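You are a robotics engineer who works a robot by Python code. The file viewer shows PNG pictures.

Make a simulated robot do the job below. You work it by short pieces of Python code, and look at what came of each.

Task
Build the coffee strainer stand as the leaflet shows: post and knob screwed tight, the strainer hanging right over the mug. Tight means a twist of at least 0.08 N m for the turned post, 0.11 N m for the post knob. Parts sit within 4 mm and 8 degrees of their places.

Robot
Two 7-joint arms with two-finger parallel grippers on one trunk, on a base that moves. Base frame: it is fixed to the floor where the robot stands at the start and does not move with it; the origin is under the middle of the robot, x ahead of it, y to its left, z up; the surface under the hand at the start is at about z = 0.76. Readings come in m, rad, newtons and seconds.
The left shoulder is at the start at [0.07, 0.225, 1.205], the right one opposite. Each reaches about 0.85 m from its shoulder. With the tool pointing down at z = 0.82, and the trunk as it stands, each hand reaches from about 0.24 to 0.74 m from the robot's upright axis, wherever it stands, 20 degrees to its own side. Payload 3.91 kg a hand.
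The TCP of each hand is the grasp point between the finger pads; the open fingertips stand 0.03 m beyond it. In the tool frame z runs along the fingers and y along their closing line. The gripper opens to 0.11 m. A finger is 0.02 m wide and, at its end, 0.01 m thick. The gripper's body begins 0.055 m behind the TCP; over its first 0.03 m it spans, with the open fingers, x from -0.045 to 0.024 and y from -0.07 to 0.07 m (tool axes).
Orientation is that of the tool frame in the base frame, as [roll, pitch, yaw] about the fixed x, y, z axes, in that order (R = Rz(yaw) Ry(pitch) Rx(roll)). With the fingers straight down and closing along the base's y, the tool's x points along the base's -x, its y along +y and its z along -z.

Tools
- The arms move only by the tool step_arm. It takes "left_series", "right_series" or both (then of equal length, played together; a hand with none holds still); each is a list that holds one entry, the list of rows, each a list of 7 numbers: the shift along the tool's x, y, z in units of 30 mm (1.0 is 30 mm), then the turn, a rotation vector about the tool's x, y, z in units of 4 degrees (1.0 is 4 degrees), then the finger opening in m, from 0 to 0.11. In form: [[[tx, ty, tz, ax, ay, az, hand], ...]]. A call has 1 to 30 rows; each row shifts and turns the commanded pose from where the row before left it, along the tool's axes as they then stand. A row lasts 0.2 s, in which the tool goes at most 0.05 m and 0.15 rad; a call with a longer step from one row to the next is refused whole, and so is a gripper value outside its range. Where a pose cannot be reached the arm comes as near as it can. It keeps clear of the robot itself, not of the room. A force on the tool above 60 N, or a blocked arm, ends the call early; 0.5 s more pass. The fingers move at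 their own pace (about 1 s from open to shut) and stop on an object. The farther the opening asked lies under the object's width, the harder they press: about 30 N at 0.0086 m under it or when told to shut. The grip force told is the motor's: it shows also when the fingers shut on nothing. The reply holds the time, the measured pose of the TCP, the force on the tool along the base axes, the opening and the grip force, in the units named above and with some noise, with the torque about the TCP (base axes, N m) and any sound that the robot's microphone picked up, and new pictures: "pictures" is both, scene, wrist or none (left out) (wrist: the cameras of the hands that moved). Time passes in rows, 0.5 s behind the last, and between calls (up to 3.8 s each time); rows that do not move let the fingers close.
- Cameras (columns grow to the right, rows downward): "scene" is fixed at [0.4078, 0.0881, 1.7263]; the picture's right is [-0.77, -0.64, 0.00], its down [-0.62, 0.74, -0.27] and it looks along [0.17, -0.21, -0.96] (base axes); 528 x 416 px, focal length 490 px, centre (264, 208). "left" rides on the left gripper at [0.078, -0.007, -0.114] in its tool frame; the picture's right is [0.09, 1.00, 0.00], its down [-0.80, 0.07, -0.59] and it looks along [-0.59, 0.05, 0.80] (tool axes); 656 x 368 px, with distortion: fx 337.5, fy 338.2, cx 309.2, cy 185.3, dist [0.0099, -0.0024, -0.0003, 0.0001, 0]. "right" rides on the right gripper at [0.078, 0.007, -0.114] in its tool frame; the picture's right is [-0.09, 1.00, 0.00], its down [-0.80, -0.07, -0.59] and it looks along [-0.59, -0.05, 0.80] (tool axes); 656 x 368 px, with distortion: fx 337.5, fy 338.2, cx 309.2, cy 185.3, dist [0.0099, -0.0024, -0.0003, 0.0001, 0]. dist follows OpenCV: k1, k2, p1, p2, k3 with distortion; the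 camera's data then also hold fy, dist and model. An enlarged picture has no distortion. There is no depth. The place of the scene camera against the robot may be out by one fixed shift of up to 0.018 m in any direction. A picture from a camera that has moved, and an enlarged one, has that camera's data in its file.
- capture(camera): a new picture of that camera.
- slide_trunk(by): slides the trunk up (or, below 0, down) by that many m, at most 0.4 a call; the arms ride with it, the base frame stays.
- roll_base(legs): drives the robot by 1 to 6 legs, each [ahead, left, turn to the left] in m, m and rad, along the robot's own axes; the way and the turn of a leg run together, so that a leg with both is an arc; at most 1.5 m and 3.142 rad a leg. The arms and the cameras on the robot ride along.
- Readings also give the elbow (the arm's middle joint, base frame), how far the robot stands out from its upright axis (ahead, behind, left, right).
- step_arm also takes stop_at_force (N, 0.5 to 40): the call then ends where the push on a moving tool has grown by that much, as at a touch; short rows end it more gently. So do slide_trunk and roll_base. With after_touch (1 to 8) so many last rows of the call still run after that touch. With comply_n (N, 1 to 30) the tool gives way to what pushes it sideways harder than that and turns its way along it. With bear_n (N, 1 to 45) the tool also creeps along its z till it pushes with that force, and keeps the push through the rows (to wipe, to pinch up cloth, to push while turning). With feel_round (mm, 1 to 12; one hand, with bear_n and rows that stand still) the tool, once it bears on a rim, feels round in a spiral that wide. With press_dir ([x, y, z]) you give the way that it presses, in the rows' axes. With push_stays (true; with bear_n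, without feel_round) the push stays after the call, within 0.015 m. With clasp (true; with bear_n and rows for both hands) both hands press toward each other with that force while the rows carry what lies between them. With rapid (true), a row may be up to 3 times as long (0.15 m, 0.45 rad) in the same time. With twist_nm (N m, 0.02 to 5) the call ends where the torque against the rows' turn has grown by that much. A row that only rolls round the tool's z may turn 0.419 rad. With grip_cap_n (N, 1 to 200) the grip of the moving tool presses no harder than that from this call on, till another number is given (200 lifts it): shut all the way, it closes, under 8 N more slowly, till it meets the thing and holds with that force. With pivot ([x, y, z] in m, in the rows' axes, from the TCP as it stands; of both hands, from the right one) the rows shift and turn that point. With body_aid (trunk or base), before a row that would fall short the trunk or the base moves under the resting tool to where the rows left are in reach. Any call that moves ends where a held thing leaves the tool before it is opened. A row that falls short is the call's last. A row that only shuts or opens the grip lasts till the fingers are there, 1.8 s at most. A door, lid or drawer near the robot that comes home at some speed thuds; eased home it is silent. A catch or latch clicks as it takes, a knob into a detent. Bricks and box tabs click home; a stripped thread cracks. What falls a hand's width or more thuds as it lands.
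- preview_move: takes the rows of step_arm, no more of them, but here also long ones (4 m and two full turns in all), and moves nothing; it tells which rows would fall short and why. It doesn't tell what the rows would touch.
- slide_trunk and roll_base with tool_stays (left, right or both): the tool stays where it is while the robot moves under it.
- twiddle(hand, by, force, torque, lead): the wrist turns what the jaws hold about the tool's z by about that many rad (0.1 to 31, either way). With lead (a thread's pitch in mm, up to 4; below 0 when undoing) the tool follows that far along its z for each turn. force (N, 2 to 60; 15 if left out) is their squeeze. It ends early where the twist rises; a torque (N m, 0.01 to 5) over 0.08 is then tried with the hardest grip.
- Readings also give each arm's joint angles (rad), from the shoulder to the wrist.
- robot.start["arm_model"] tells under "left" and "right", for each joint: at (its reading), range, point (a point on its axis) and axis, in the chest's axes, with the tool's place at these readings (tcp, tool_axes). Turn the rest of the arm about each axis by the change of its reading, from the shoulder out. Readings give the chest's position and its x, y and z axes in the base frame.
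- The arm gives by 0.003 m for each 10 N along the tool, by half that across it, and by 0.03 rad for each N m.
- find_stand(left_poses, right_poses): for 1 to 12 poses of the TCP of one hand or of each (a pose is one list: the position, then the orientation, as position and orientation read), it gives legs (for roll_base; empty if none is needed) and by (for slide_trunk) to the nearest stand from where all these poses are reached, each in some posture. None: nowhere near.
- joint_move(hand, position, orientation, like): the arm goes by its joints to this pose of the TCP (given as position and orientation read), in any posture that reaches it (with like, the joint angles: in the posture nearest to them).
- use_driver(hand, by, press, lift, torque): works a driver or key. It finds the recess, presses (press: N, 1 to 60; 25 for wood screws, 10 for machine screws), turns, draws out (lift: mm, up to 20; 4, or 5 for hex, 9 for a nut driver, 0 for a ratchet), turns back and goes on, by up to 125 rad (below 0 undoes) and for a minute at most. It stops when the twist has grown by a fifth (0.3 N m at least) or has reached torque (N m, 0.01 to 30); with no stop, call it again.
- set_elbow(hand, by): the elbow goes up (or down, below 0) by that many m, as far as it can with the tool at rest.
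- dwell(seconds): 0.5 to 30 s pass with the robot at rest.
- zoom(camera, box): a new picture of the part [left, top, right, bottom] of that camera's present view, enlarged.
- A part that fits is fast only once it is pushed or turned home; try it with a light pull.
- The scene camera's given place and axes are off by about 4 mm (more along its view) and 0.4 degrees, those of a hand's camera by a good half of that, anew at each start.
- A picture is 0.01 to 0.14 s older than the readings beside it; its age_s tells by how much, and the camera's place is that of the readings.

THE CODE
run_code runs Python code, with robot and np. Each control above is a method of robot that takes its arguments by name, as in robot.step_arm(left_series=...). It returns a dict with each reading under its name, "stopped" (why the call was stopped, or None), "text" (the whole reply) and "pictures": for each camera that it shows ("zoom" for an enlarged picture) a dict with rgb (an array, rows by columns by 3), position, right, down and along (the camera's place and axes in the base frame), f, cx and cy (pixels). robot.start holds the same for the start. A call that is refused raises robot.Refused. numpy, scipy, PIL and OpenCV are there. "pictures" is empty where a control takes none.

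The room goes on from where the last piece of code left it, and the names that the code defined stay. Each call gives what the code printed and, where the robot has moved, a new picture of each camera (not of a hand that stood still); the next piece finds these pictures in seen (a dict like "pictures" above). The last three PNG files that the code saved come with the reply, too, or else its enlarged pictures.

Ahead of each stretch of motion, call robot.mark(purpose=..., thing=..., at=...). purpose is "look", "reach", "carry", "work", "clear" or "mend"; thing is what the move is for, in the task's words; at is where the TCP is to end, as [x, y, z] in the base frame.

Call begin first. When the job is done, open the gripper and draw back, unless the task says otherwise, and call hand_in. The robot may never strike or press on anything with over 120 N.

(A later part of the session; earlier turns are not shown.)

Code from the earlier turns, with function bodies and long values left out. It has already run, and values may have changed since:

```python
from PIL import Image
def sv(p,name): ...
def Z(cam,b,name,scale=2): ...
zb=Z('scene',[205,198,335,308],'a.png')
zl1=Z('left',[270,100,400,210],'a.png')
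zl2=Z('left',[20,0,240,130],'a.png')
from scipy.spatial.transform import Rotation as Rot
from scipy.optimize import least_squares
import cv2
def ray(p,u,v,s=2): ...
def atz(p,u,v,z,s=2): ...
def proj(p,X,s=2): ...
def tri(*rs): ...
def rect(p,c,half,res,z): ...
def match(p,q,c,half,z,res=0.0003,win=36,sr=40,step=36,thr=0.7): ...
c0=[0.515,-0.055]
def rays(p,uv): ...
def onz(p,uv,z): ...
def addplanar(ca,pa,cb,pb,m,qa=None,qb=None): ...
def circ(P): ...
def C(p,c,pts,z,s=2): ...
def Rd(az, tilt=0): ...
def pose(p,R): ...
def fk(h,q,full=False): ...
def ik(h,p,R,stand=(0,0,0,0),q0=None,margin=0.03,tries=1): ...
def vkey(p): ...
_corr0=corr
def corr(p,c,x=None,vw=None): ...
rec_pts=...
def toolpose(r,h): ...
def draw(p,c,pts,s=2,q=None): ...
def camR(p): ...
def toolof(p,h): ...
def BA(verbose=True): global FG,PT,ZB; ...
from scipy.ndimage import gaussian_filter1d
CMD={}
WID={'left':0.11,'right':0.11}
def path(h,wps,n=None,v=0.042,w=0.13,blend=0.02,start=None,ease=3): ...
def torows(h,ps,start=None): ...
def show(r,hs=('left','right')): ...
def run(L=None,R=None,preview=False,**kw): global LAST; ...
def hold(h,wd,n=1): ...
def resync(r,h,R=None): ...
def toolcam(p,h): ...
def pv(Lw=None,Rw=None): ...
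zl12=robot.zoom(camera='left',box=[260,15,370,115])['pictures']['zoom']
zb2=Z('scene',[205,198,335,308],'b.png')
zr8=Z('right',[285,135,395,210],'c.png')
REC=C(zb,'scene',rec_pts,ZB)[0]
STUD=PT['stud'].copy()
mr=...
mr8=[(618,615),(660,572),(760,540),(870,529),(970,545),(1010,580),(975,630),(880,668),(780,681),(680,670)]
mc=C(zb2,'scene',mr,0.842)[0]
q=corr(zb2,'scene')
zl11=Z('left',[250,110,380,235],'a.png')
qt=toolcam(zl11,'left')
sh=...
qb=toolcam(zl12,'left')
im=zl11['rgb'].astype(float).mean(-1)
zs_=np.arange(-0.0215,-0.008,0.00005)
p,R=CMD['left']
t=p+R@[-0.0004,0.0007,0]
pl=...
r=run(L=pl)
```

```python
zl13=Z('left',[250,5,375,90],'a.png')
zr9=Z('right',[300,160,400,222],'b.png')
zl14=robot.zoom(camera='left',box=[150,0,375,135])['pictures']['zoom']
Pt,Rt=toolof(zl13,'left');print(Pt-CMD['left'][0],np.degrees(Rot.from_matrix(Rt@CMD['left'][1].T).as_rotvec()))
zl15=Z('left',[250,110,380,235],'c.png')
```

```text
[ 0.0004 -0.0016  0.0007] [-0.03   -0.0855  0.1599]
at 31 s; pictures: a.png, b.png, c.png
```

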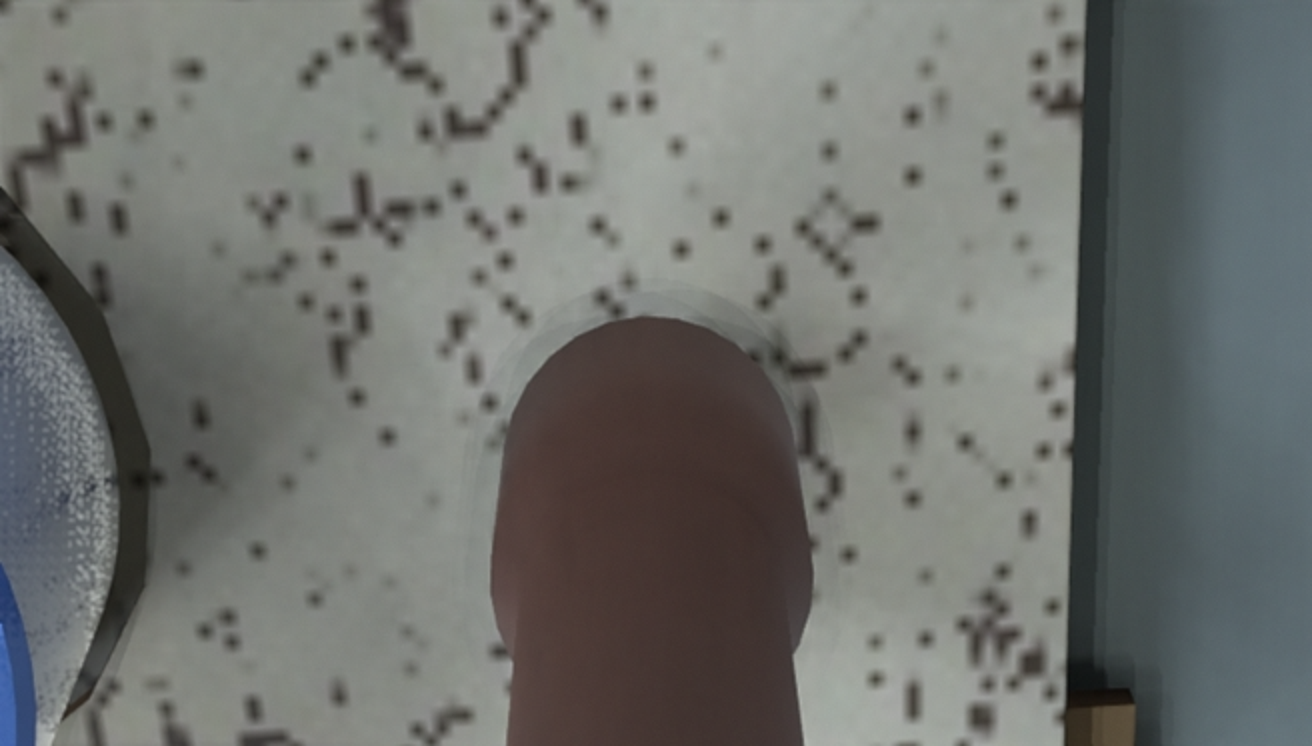

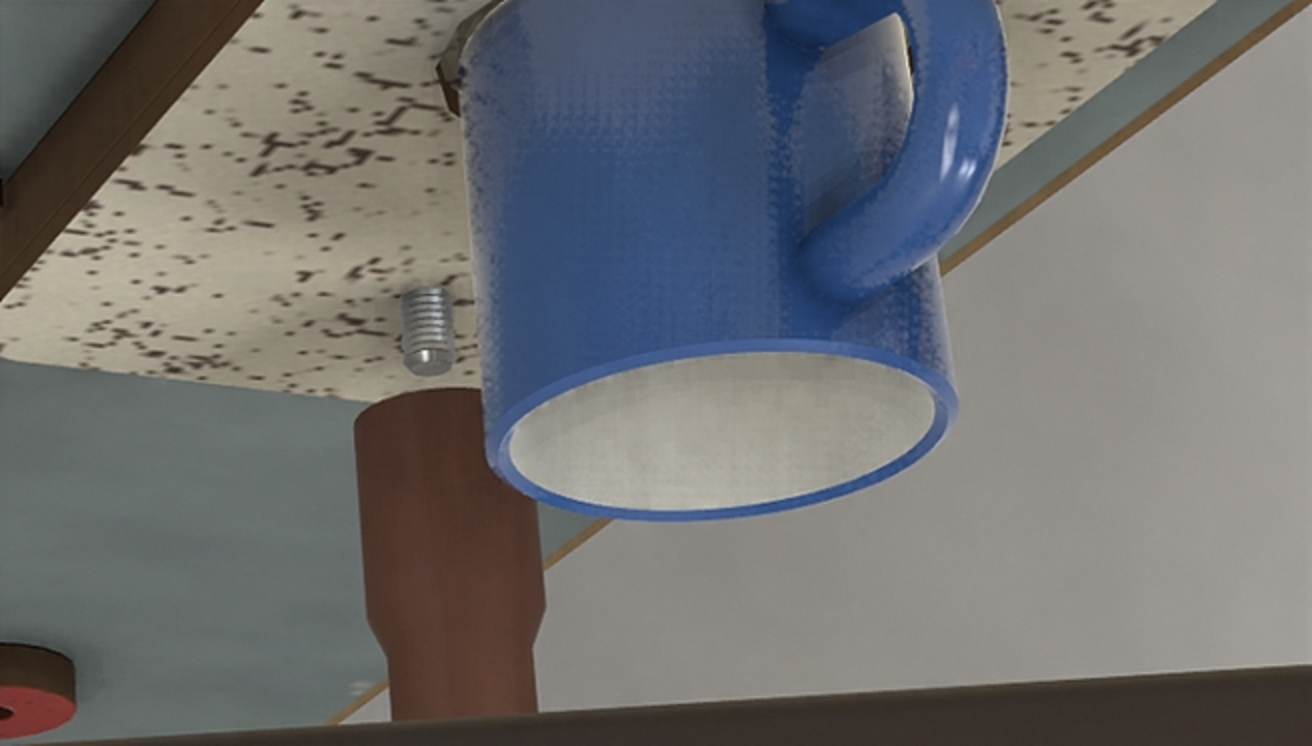

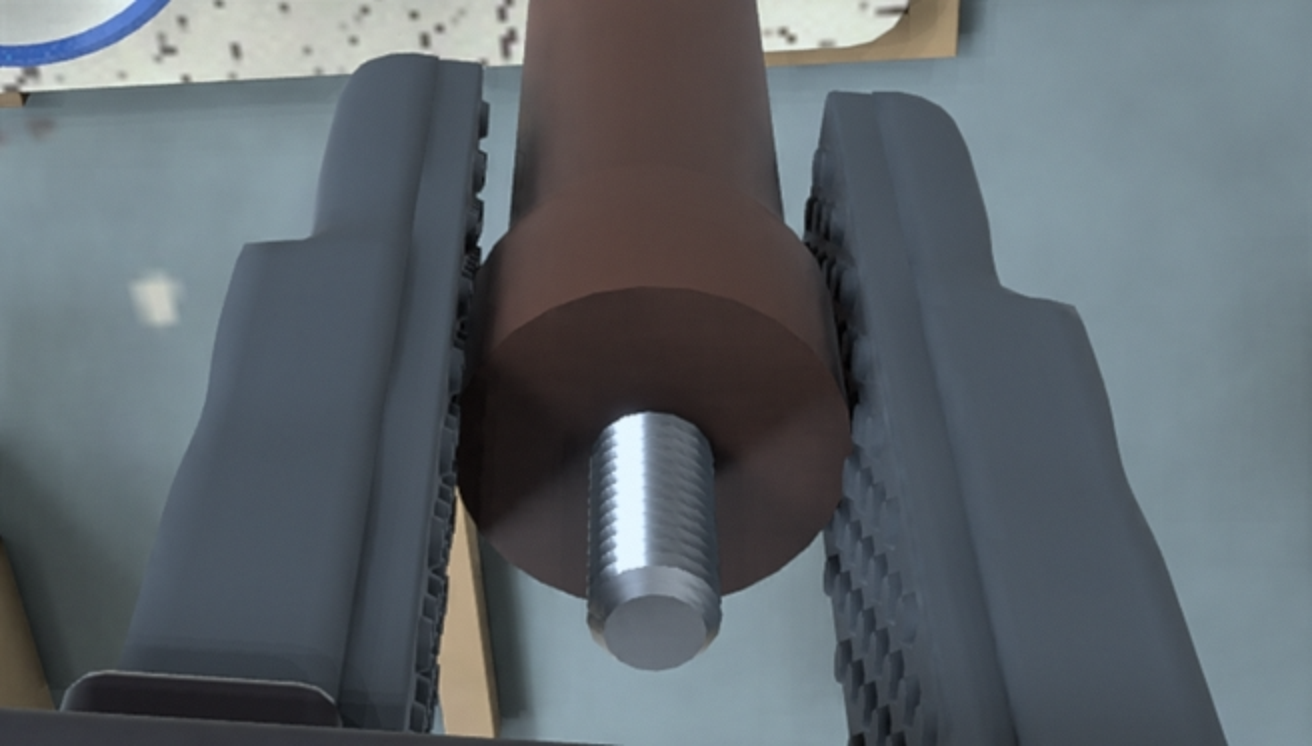

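```python
REF=corr(zb,'scene')
def register(p,c,q0=None,thr=0.6,rotsig=0.001,sr=24,verbose=True):
    q=q0 or corr(p,c)
    for it in range(2):
        m,_,_=match(REF,q,c0,0.12,ZB,sr=sr if it==0 else 6,win=26,step=20,thr=thr)
        Xa=np.array([x for x,y,_ in m]);Xb=np.array([y for x,y,_ in m])
        ax=np.array([0.363,0.932]);d=Xa[:,:2]-np.array([0.5185,-0.054])
        k=(np.linalg.norm(Xa[:,:2]-REC,axis=1)>0.043)&(abs(d@ax)<0.082)&(abs(d@[ax[1],-ax[0]])<0.053)&(np.linalg.norm(Xa[:,:2]-STUD[:2],axis=1)>0.012)
        Xa,Xb=Xa[k],Xb[k];D=Xb-Xa;k=np.linalg.norm(D-np.median(D,0),axis=1)<0.0015;Xa,Xb=Xa[k],Xb[k]
        uv=proj(q,Xb,1)
        base=q0 or corr(p,c)
        f=lambda x:np.r_[((onz(_corr0(base,c,x),uv,ZB)-Xa)[:,:2]/0.0002).ravel(),x[:3]/0.003,x[3:]/rotsig]
        s=least_squares(f,np.zeros(6),loss='soft_l1',x_scale=0.001);q=_corr0(base,c,s.x)
    if verbose: print('reg n',len(Xa),'shift mm',np.round((q['position']-base['position'])*1000,2),'rot mrad',np.round(s.x[3:]*1000,2),'med res mm',round(float(np.median(abs(s.fun[:-6])))*0.2,3))
    return q
def samecam(p,q):
    o=dict(p)
    for k in ('position','right','down','along'): o[k]=q[k]
    return o
ql=register(zl14,'left');qr=register(zr8,'right',thr=0.5)
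print('stud in right',proj(samecam(zr9,qr),STUD),proj(samecam(zr9,qr),[*STUD[:2],ZB]))
q13=samecam(zl13,ql);q9=samecam(zr9,qr)
footl=[(506,430),(525,385),(565,343),(610,322),(650,316),(700,325),(745,352),(778,390),(795,440)]
footr=[(354,420),(365,405),(400,392),(440,387),(475,389)]
for z in (0.804,0.805,0.806,0.807,0.808):
    cl=circ([atz(q13,u,v,z) for u,v in footl]);print(z,'left',np.round((cl[0]-STUD[:2])*1000,2),cl[1:])
def fitfoot(x):
    c=x[:2];z=x[2];r=x[3]
    return np.r_[[np.linalg.norm(atz(q13,u,v,z)[:2]-c)-r for u,v in footl],[np.linalg.norm(atz(q9,u,v,z)[:2]-c)-r for u,v in footr]]*1000
s=least_squares(fitfoot,[*STUD[:2],0.806,0.013],x_scale=0.001);print('foot',s.x,'offset mm',(s.x[:2]-STUD[:2])*1000,np.round(s.fun,2))
qt=toolcam(zl13,'left');print('tool frame foot',circ([atz(qt,u,v,0.159) for u,v in footl]))
qt=toolcam(zl15,'left');print('tool frame stud top',atz(qt,655,632,-0.0240))
```

```text
reg n 132 shift mm [ 0.15  1.1  -0.61] rot mrad [ 0.01 -0.01 -0.37] med res mm 0.02
reg n 186 shift mm [ 0.06  0.03 -0.84] rot mrad [-2.71  3.33 -1.83] med res mm 0.013
stud in right [437.0469 377.9857] [430.4234 295.8327]
0.804 left [ 0.46 -0.28] (np.float64(0.0263), 0.03)
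0.805 left [ 0.19 -0.17] (np.float64(0.0262), 0.03)
0.806 left [-0.07 -0.06] (np.float64(0.0261), 0.03)
0.807 left [-0.34  0.06] (np.float64(0.026), 0.03)
0.808 left [-0.6   0.17] (np.float64(0.0259), 0.03)
foot [ 0.5346 -0.0116  0.8065  0.0132] offset mm [ 0.1038 -0.084 ] [-0.08  0.05  0.12  0.09  0.12  0.08 -0.02  0.   -0.21 -0.36  0.45  0.38
 -0.03 -0.61]
tool frame foot (array([0.0008, 0.0001]), np.float64(0.0262), 0.03)
tool frame stud top [ 0.0008  0.0001 -0.024 ]
at 31 s; pictures: none, as the robot has not moved
```

```python
zr10=robot.zoom(camera='right',box=[285,135,395,210])['pictures']['zoom']
qr=register(zr10,'right',thr=0.5,rotsig=0.003);q9=samecam(zr9,qr)
print(proj(q9,STUD),proj(q9,[*STUD[:2],ZB]))
ql2=register(zl2,'left')
def crop(p,q,X,hw=25,s=12,marks=()):
    u,v=proj(q,X,1);u0,v0=int(u)-hw,int(v)-hw
    im=cv2.resize(p['rgb'][v0:v0+2*hw,u0:u0+2*hw],None,fx=s,fy=s,interpolation=cv2.INTER_CUBIC)
    for M in marks:
        for a,b in proj(q,np.atleast_2d(M),1):
            cv2.circle(im,(int(round((a-u0+0.5)*s-0.5)),int(round((b-v0+0.5)*s-0.5))),1,(255,255,0),-1)
    return im
def ring(c,r,z,n=40):
    a=np.linspace(0,2*np.pi,n,endpoint=False);return np.stack([c[0]+r*np.cos(a),c[1]+r*np.sin(a),np.full(n,z)],1)
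mk=[ring(STUD,0.003,STUD[2]),ring(STUD,0.004,ZB)]
Image.fromarray(np.hstack([crop(zb,REF,STUD,marks=mk),crop(zl2,ql2,STUD,marks=mk),crop(zr9,q9,STUD-[0,0,0.007],hw=30,s=10,marks=mk)])).save('a.png')
```

```text
reg n 180 shift mm [ 1.32 -1.33 -2.01] rot mrad [-0.5   2.51 -1.21] med res mm 0.015
[433.6719 378.2979] [427.0538 296.2305]
reg n 248 shift mm [ 0.01 -0.14  0.34] rot mrad [0.3  0.65 0.07] med res mm 0.008
at 31 s; pictures: a.png
```

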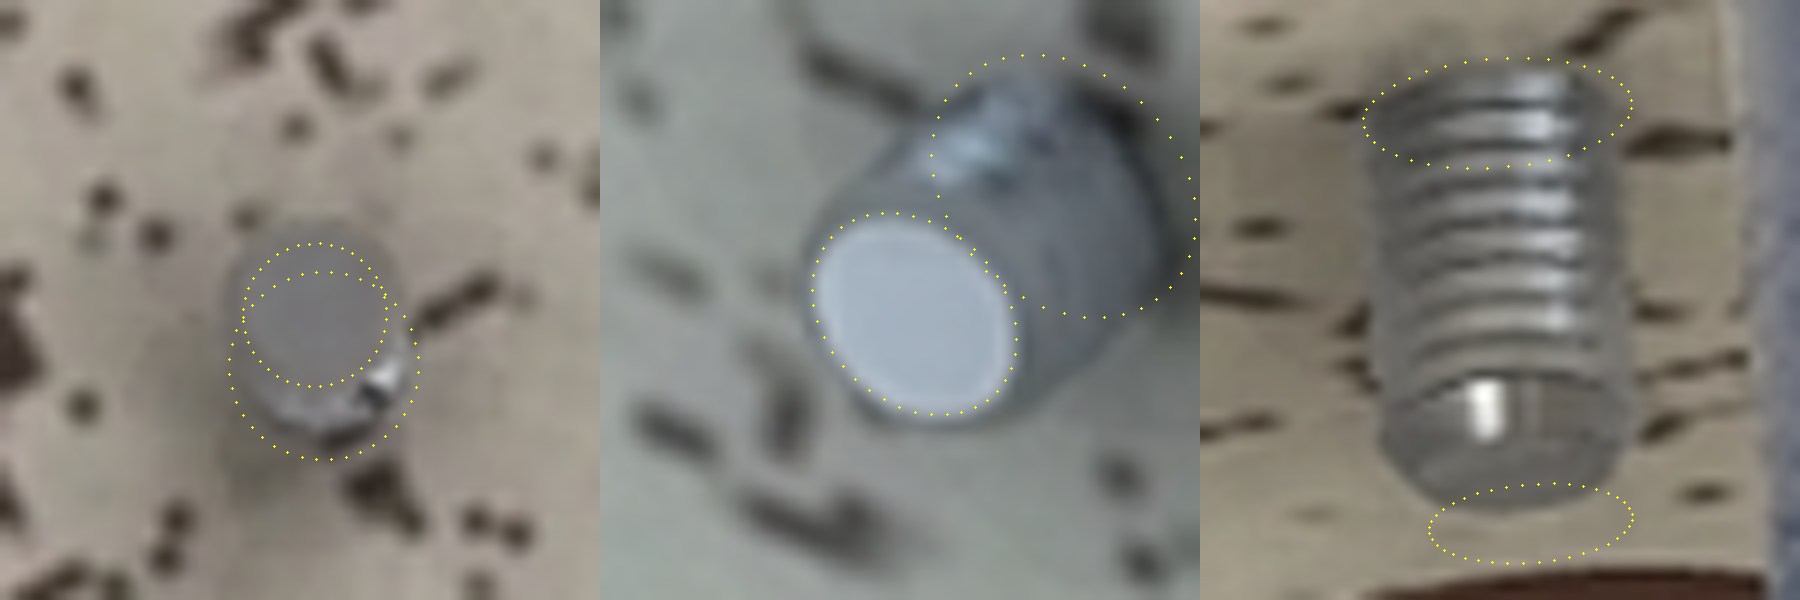

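```python
def cropray(q,X,a,b,hw=25,s=12):
    u,v=proj(q,X,1);u0,v0=int(u)-hw,int(v)-hw
    return ray(q,u0+(a+0.5)/s-0.5,v0+(b+0.5)/s-0.5,1)
S2,e=tri(cropray(REF,STUD,318,306),cropray(ql2,STUD,315,314),cropray(q9,STUD-[0,0,0.007],313,470,30,10));print(S2,e,S2[2]-ZB)
mk=[ring(S2,0.0028,S2[2]),ring(S2,0.004,ZB),ring(S2,0.004,S2[2]-0.0015)]
Image.fromarray(np.hstack([crop(zb,REF,STUD,marks=mk),crop(zl2,ql2,STUD,marks=mk),crop(zr9,q9,STUD-[0,0,0.007],hw=30,s=10,marks=mk)])).save('a.png')
s=least_squares(fitfoot,[*STUD[:2],0.806,0.013],x_scale=0.001);print('foot',s.x,'offset mm',(s.x[:2]-S2[:2])*1000,np.round(s.fun,2))
FT=s.x.copy()
mk=[ring(FT,0.013,FT[2]),ring(FT,0.013,FT[2]+0.03)]
Image.fromarray(np.hstack([crop(zr9,q9,FT[:3]+[0,0,0.015],hw=100,s=4,marks=mk),crop(zl13,q13,FT[:3]+[0,0,0.005],hw=100,s=4,marks=mk)])).save('b.png')
```

```text
[ 0.5349 -0.0121  0.798 ] [0.1, 0.07, 0.04] 0.011793985296595366
foot [ 0.5343 -0.0115  0.8064  0.013 ] offset mm [-0.563   0.5557] [ 0.03  0.08  0.07  0.01  0.03  0.01 -0.03  0.07 -0.03 -0.42  0.35  0.31
 -0.01 -0.47]
at 31 s; pictures: a.png, b.png
```

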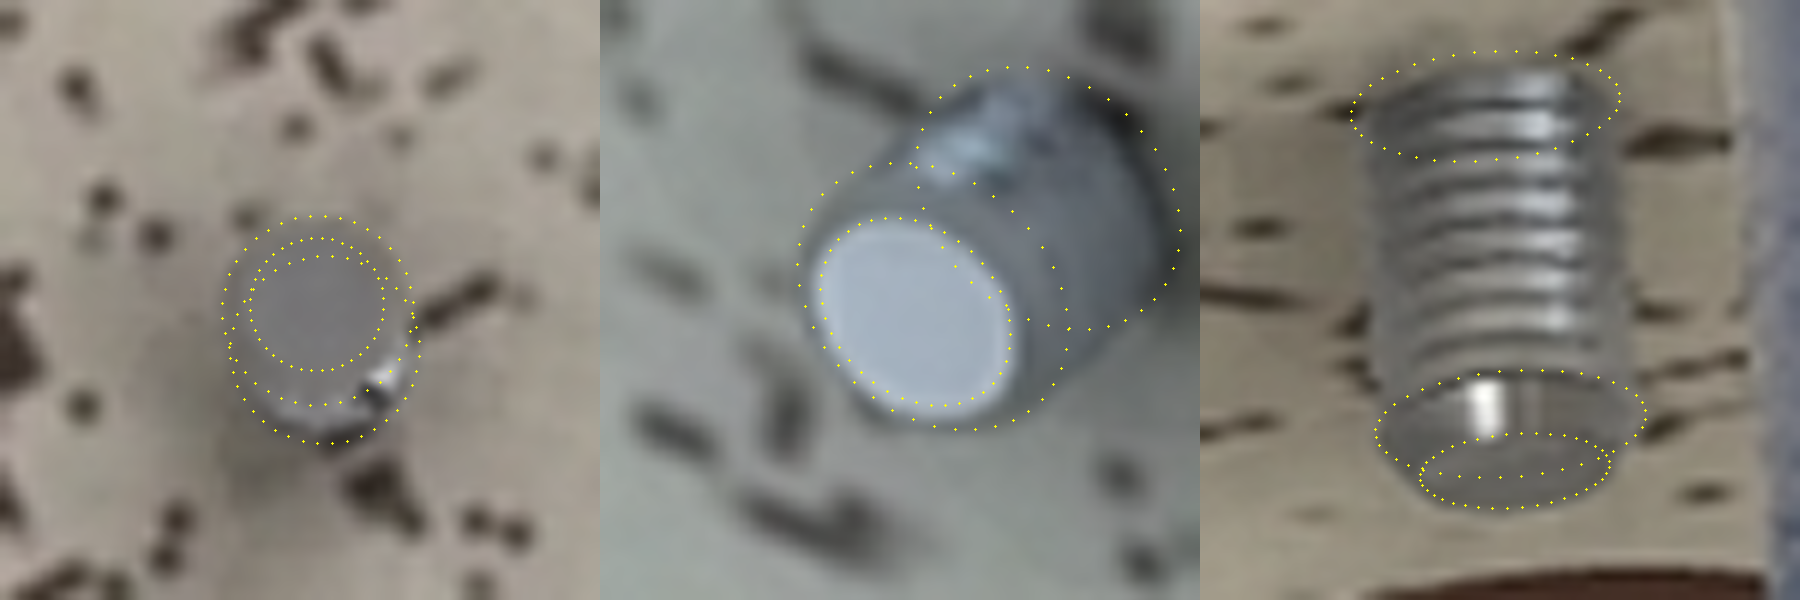

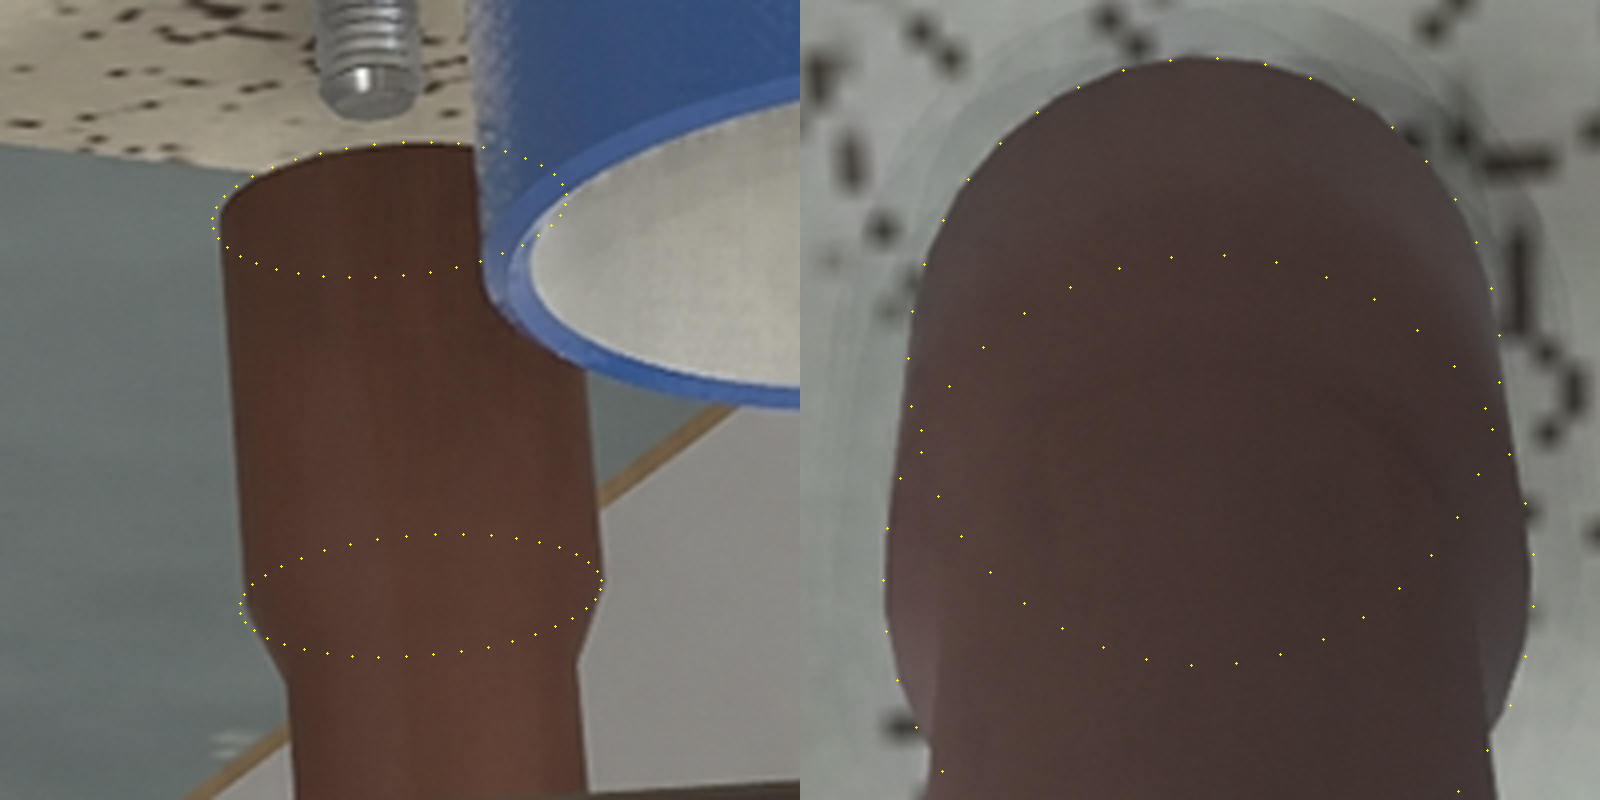

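```python
STUD=S2.copy()
p,R=CMD['left'];t=p+[0.0006,-0.00045,0]
robot.mark(purpose='carry',thing='turned post',at=[*map(float,t[:2]),0.952])
zs_=[0.961,0.958]+list(np.arange(0.9565,0.943,-0.0015))
r=run(L=[(np.r_[t[:2],z],R,0.0) for z in zs_],stop_at_force=4)
def footz(name='a.png'):
    global zrx,qrx
    zz=robot.zoom(camera='right',box=[285,135,395,210])['pictures']['zoom']
    qrx=register(zz,'right',thr=0.5,rotsig=0.003,verbose=False)
    zrx=Z('right',[305,165,375,222],name);qrx=samecam(zrx,qrx)
    return zrx
footz()
```

```text
t 33.5 stopped stopped in row 11 (left hand): the force on the tool changed by as much as was asked; the commanded pose now lies on the row's line, as far along as the tool got
left [ 0.5357 -0.0114  0.9501] dcmd mm [0.6 0.6 7.1] drot deg [-0.13  0.07  0.17] F [-1.8, 0.0, -0.6] T [-0.02, 0.01, -0.02] w 0.025 g 30.0 q [2.007, 0.646, -2.056, 1.965, -1.239, 0.232, 2.637]
["left joints allow a turn about the tool's z of: [5.76, -0.349]", "stopped in row 11 (left hand): the force on the tool changed by as much as was asked; the commanded pose now lies on the row's line, as far along as the tool got"]
at 34 s; pictures: scene, left, a.png
```

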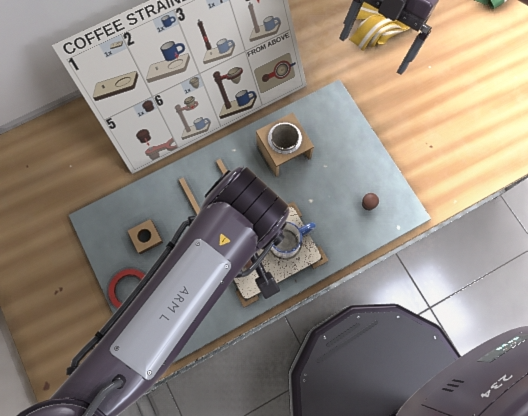

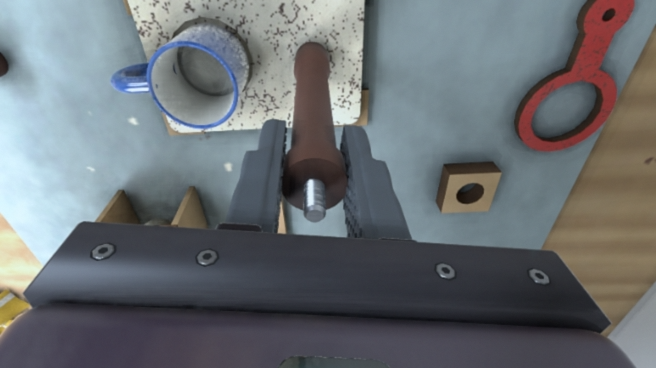

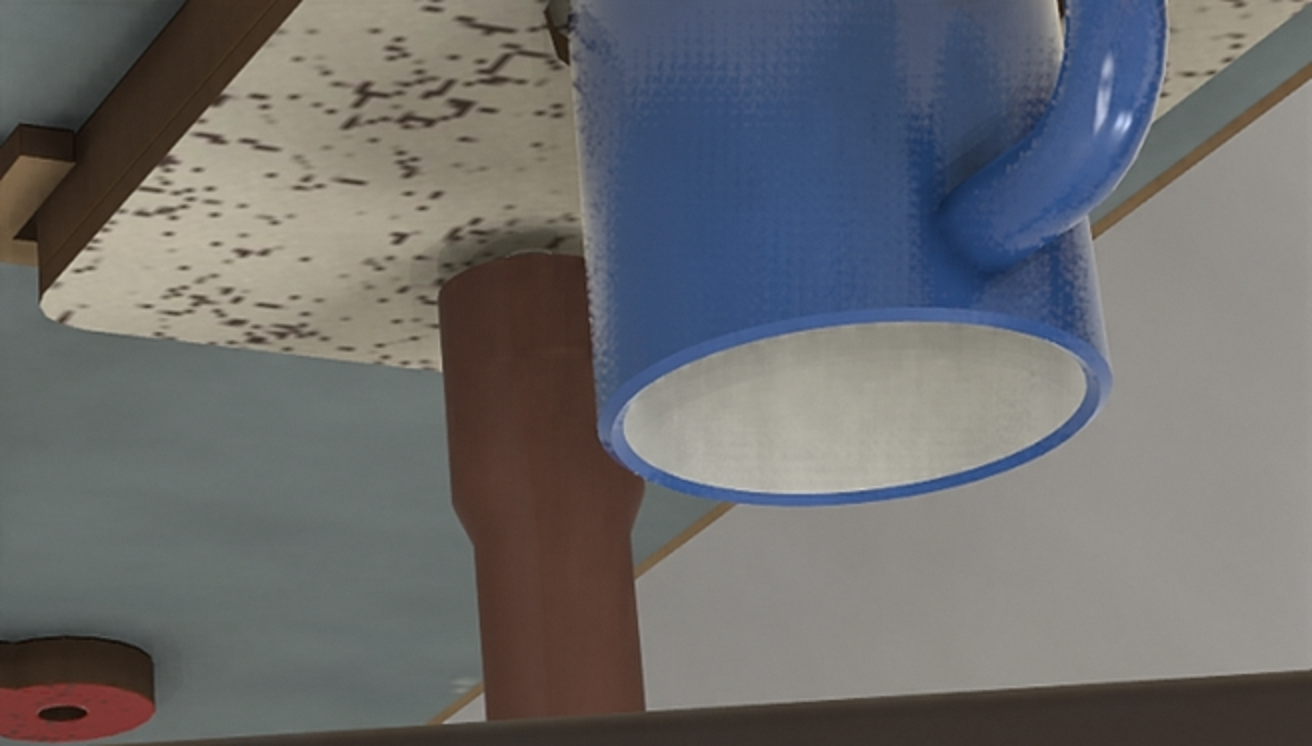

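```python
def gap(p,q):
    d=q['position'][:2]-STUD[:2];a0=np.arctan2(d[1],d[0]);im=p['rgb'].astype(np.float32)
    red=(im[...,0]-im[...,1])/(im.sum(-1)+20);out=[]
    zz=np.arange(-0.004,0.012,0.00005)
    for da in (10,20,30,40,50):
        a=a0+np.radians(da)
        X=np.stack([np.full_like(zz,STUD[0]+0.013*np.cos(a)),np.full_like(zz,STUD[1]+0.013*np.sin(a)),ZB+zz],1)
        uv=proj(q,X,1).astype(np.float32);s=cv2.remap(red,uv[None,:,0],uv[None,:,1],cv2.INTER_LINEAR)[0]
        th=(np.median(s[-60:])+np.percentile(s,5))/2;k=np.where(s<th)[0].max();out.append(zz[k]*1000)
    return np.round(out,2)
print(gap(zrx,qrx))
print(toolof(robot.capture(camera='left')['pictures']['left'],'left')[0])
```

```text
[5.15 5.05 5.2  5.2  5.25]
[ 0.537  -0.0124  0.9484]
at 34 s; pictures: none, as the robot has not moved
```

```python
CMD['left']=(np.r_[CMD['left'][0][:2],0.9492],CMD['left'][1])
robot.mark(purpose='work',thing='turned post',at=[*map(float,CMD['left'][0][:2]),0.945])
r=robot.twiddle(hand='left',by=6.3,force=25,lead=1.25,torque=0.16);LAST=r
show(r,['left']);footz();print(gap(zrx,qrx))
```

```text
t 51.1 stopped None
left [ 0.5354 -0.0117  0.9473] dcmd mm [ 0.3  0.3 -1.9] drot deg [  0.1    0.   178.83] F [-0.5, -0.2, 0.4] T [0.01, -0.01, 0.0] w 0.0393 g 0.0 q [2.004, 0.642, -2.054, 1.962, -1.244, 0.234, -0.531]
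['fingers rolled: 6.301', 'strokes: 3']
[3.9  3.9  3.9  3.95 3.95]
at 51 s; pictures: scene, left, a.png
```

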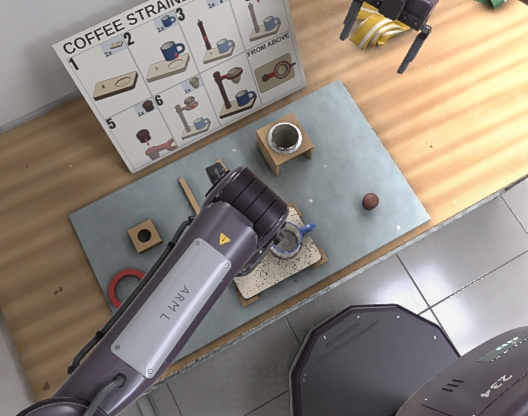

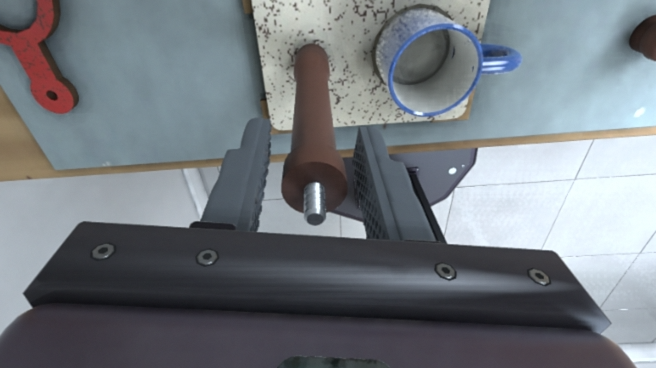

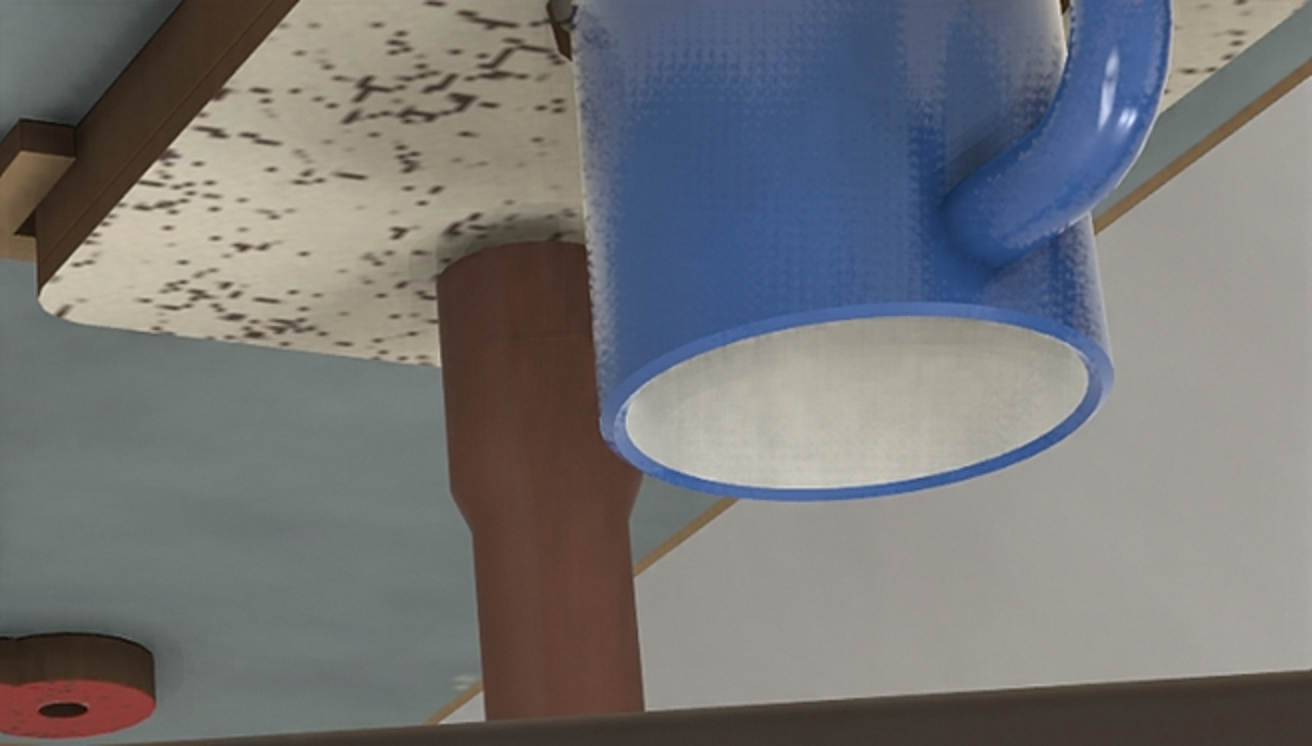

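```python
r=robot.twiddle(hand='left',by=24,force=25,lead=1.25,torque=0.16);LAST=r
show(r,['left']);footz();print(gap(zrx,qrx))
```

```text
t 110.3 stopped None
left [ 0.5357 -0.0114  0.9454] dcmd mm [ 0.6  0.6 -3.8] drot deg [ 0.18  0.22 48.14] F [0.6, 0.2, -0.7] T [0.0, -0.03, 0.05] w 0.0393 g 0.2 q [1.749, 0.703, -1.752, 1.922, -1.463, 0.105, -2.875]
['fingers rolled: 17.977', 'strokes: 7']
[0.35 0.4  0.45 0.5  0.45]
at 110 s; pictures: scene, left, a.png
```

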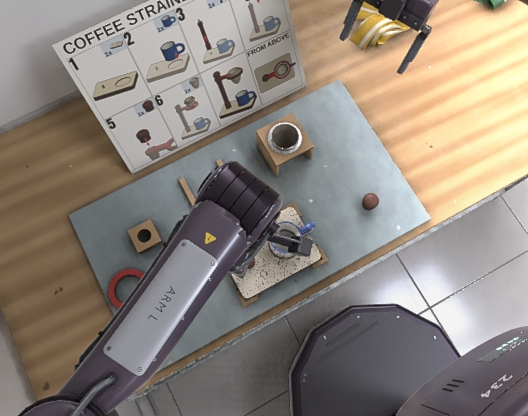

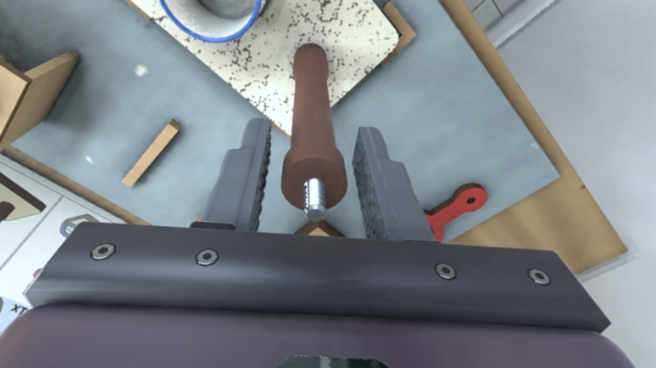

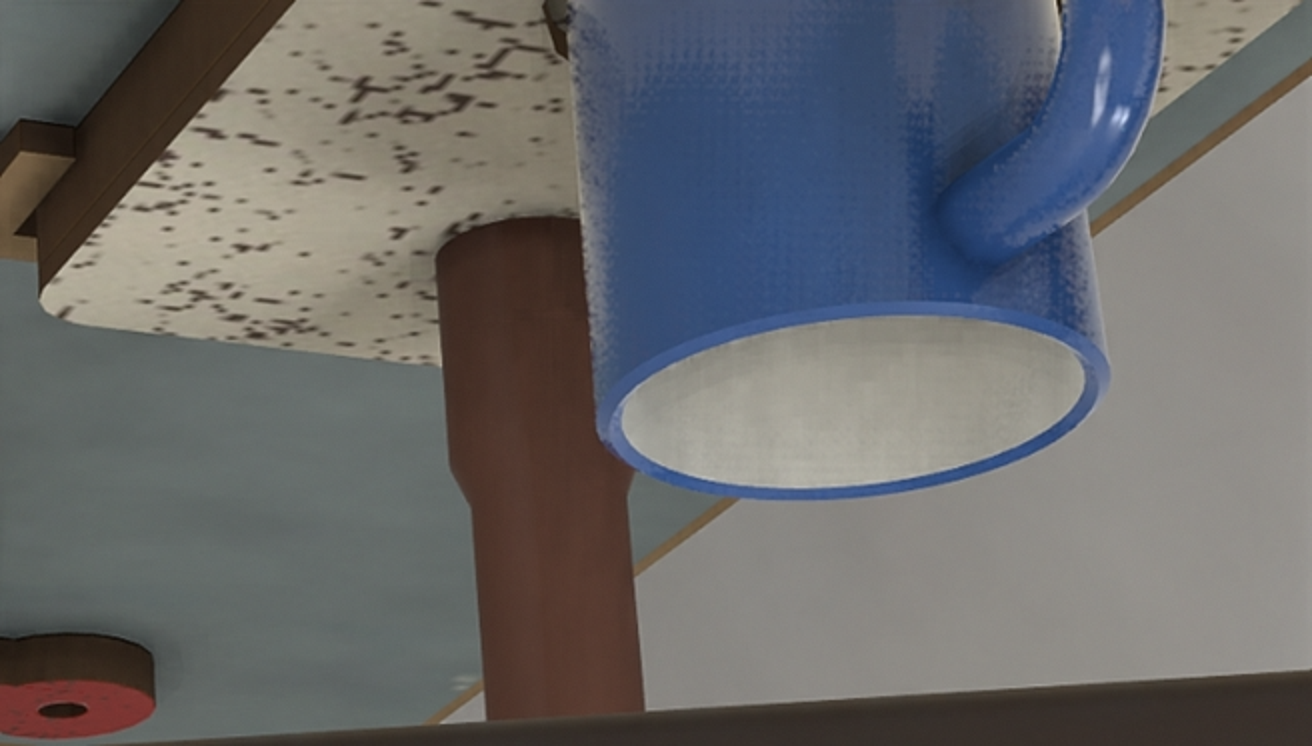

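```python
print(r['text'][-300:])
P,R=toolpose(r,'left');Pc,Rc=toolof(seen['left'],'left')
CMD['left']=((P+Pc)/2,Rc);WID['left']=0.039
def roll(h,angs,wd,lead=0.0):
    p,R=CMD[h];out=[];tot=0
    for a in angs:
        tot+=a;out.append((p+R[:,2]*lead*tot/(2*np.pi),R@Rot.from_rotvec([0,0,tot]).as_matrix(),wd))
    return out
back=-np.array([0.2,0.35]+[0.41]*10+[0.35,0.2]);print(back.sum())
pl=roll('left',back,0.039);pl+=[(pl[-1][0],pl[-1][1],0.0)]*3
r=run(L=pl)
assert r['stopped'] is None and r['left_grasp_force']>25
r=run(L=roll('left',[0.08]*30,0.0,0.00125),twist_nm=0.16)
footz();print(gap(zrx,qrx))
```

```text
4]
trunk travel left (down, up): [-0.696, 0.244]
robot x, y, heading: [0.0693, -0.0178, -0.314]
stands out: [0.72, 0.265, 0.472, 0.391]
chest position: [0.0759, -0.0207, 1.202]
chest axes: [[0.9523, -0.3052, -0.005], [0.3052, 0.9523, 0.0002], [0.0047, -0.0017, 1.0]]
fingers rolled: 17.977
strokes: 7
-5.2
t 114.8 stopped None
left [ 0.5357 -0.0112  0.9452] dcmd mm [-0.9  0.2 -0.1] drot deg [-0.04 -0.18  0.28] F [0.6, -0.3, 0.1] T [0.0, -0.01, 0.0] w 0.0248 g 29.8 q [1.967, 0.654, -2.019, 1.955, -1.271, 0.216, 2.381]
["left joints allow a turn about the tool's z of: [5.585, -0.698]"]
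t 118.8 stopped stopped in row 12 (left hand): the torque grew by the amount asked; the commanded pose is now the measured one
left [ 0.535  -0.0104  0.9445] dcmd mm [-1.6  1.  -0.3] drot deg [ 0.31 -0.67 88.98] F [-1.1, 0.3, 0.4] T [0.04, -0.02, -0.03] w 0.0248 g 29.6 q [2.012, 0.63, -2.079, 1.963, -1.222, 0.234, 1.55]
["left joints allow a turn about the tool's z of: [4.712, -1.396]", 'stopped in row 12 (left hand): the torque grew by the amount asked; the commanded pose is now the measured one']
[ 0.25  0.4   0.25  0.25 -0.1 ]
at 119 s; pictures: scene, left, a.png
```

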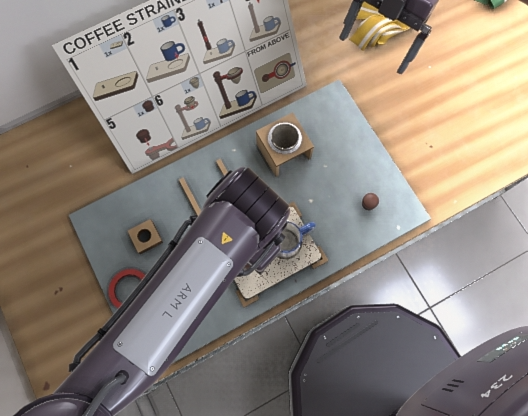

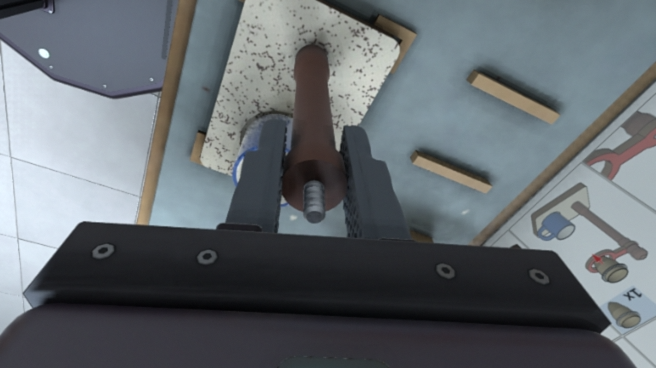

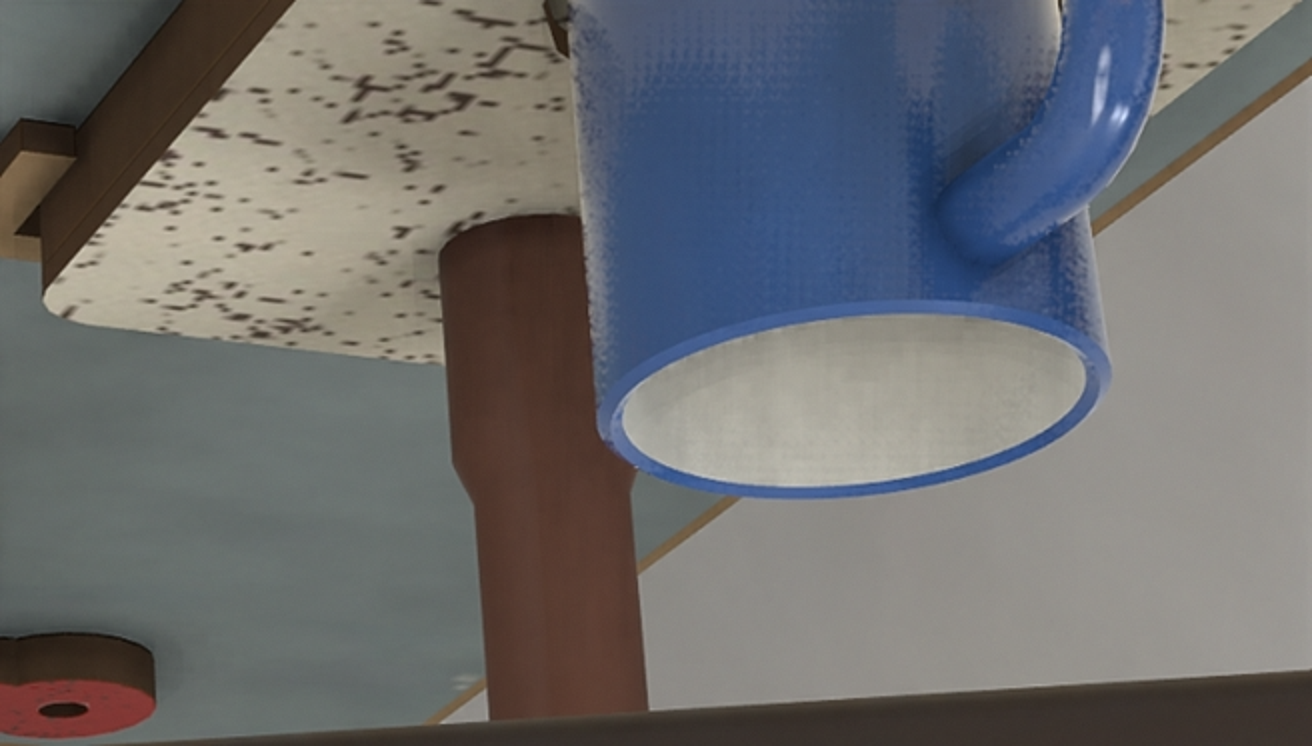

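```python
zs3=Z('scene',[85,255,185,345],'a.png')
ro=[(370,510),(385,440),(440,385),(530,346),(590,343),(745,440),(760,500),(735,580),(660,642),(560,663),(470,640),(400,585)]
ri=[(421,500),(434,455),(470,417),(520,394),(580,389),(640,400),(682,432),(704,475),(705,520),(690,560),(655,597),(605,619),(550,624),(495,612),(452,582),(427,541)]
ho=[(741,195),(765,173),(790,193),(765,217)]
ZR=0.7777
RC=C(zl1,'left',ro,ZR);RI=C(zl1,'left',ri,ZR);HO=C(zl1,'left',ho,ZR);print(RC,RI,HO)
u=(RC[0]+RI[0])/2-HO[0];print(np.linalg.norm(u));u/=np.linalg.norm(u);azr=np.degrees(np.arctan2(u[1],u[0]));print(azr)
GR=HO[0]+0.0275*u;print(GR)
P,R=toolpose(LAST,'left');Pc,Rc=toolof(seen['left'],'left');CMD['left']=((P+Pc)/2,Rc)
p,R=CMD['left'];print(p,np.degrees(np.arctan2(R[1,0],R[0,0])))
pl=hold('left',0.05,1);WID['left']=0.05
pl+=path('left',[(p+0.045*R[:,0]+[0,0,0.003],R,0.05),([0.60,0.14,0.92],Rd(135),0.05),([*GR,0.86],Rd(azr+180),0.05),([*GR,0.835],Rd(azr+180),0.05)],blend=0.012)
run(L=pl,preview=True)
for x in pl: print(x[0],round(np.degrees(np.arctan2(x[1][1,0],x[1][0,0]))))
```

```text
(array([0.6777, 0.1739]), np.float64(0.0787), 0.38) (array([0.6776, 0.1736]), np.float64(0.0585), 0.27) (array([0.6041, 0.2029]), np.float64(0.009), 0.01)
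0.07909991493460145
-21.601359101007617
[0.6297 0.1927]
[ 0.5345 -0.0111  0.9442] 87.4842447704744
15 rows: every row is in reach
[ 0.5345 -0.0111  0.9442] 87
[0.5351 0.0019 0.9451] 87
[0.5367 0.0265 0.9466] 88
[0.5444 0.047  0.9441] 93
[0.5537 0.0625 0.9401] 100
[0.5629 0.078  0.936 ] 107
[0.5722 0.0936 0.932 ] 114
[0.5815 0.1091 0.928 ] 121
[0.5908 0.1246 0.924 ] 128
[0.6    0.1401 0.9182] 135
[0.6089 0.1558 0.9021] 142
[0.6177 0.1714 0.8843] 149
[0.6263 0.1868 0.8661] 156
[0.6295 0.1923 0.8475] 158
[0.6297 0.1927 0.835 ] 158
at 119 s; pictures: scene, a.png
```

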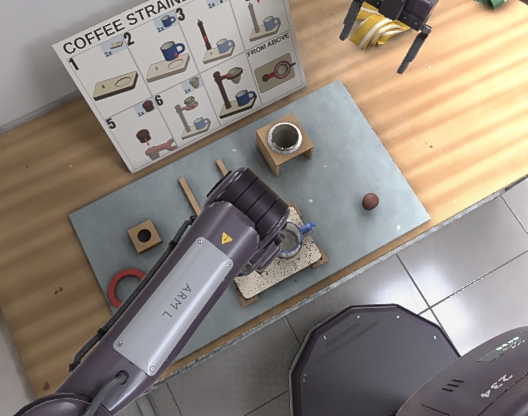

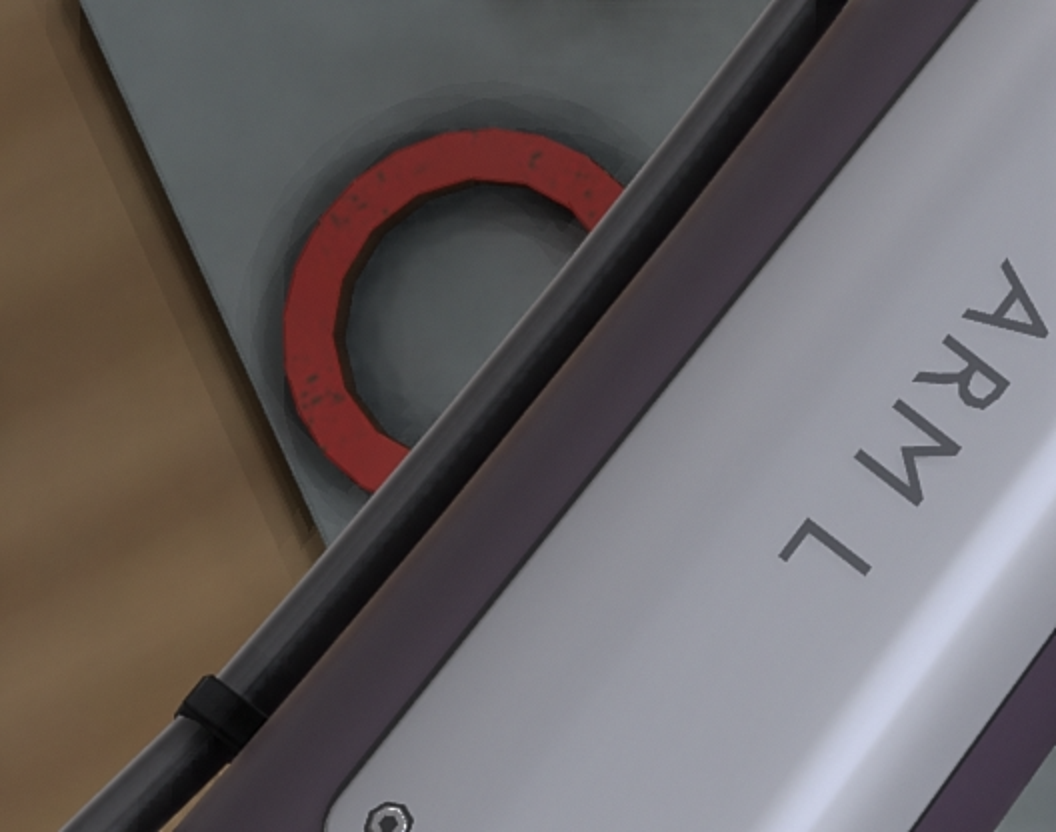

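```python
robot.mark(purpose='reach',thing='ring arm',at=[*map(float,GR),0.799])
r=run(L=pl)
zl16=Z('left',[210,30,420,230],'a.png')
zb3=Z('scene',[205,198,335,308],'b.png')
```

```text
t 123.4 stopped None
left [0.6302 0.1925 0.8358] dcmd mm [ 0.5 -0.2  0.8] drot deg [-0.28  0.17 -0.03] F [0.6, -0.1, -0.4] T [-0.03, 0.03, 0.0] w 0.0497 g 0.1 q [1.765, 1.07, -2.178, 1.639, -1.124, 0.065, 2.059]
["left joints allow a turn about the tool's z of: [5.061, -0.873]"]
at 123 s; pictures: scene, left, a.png, b.png
```

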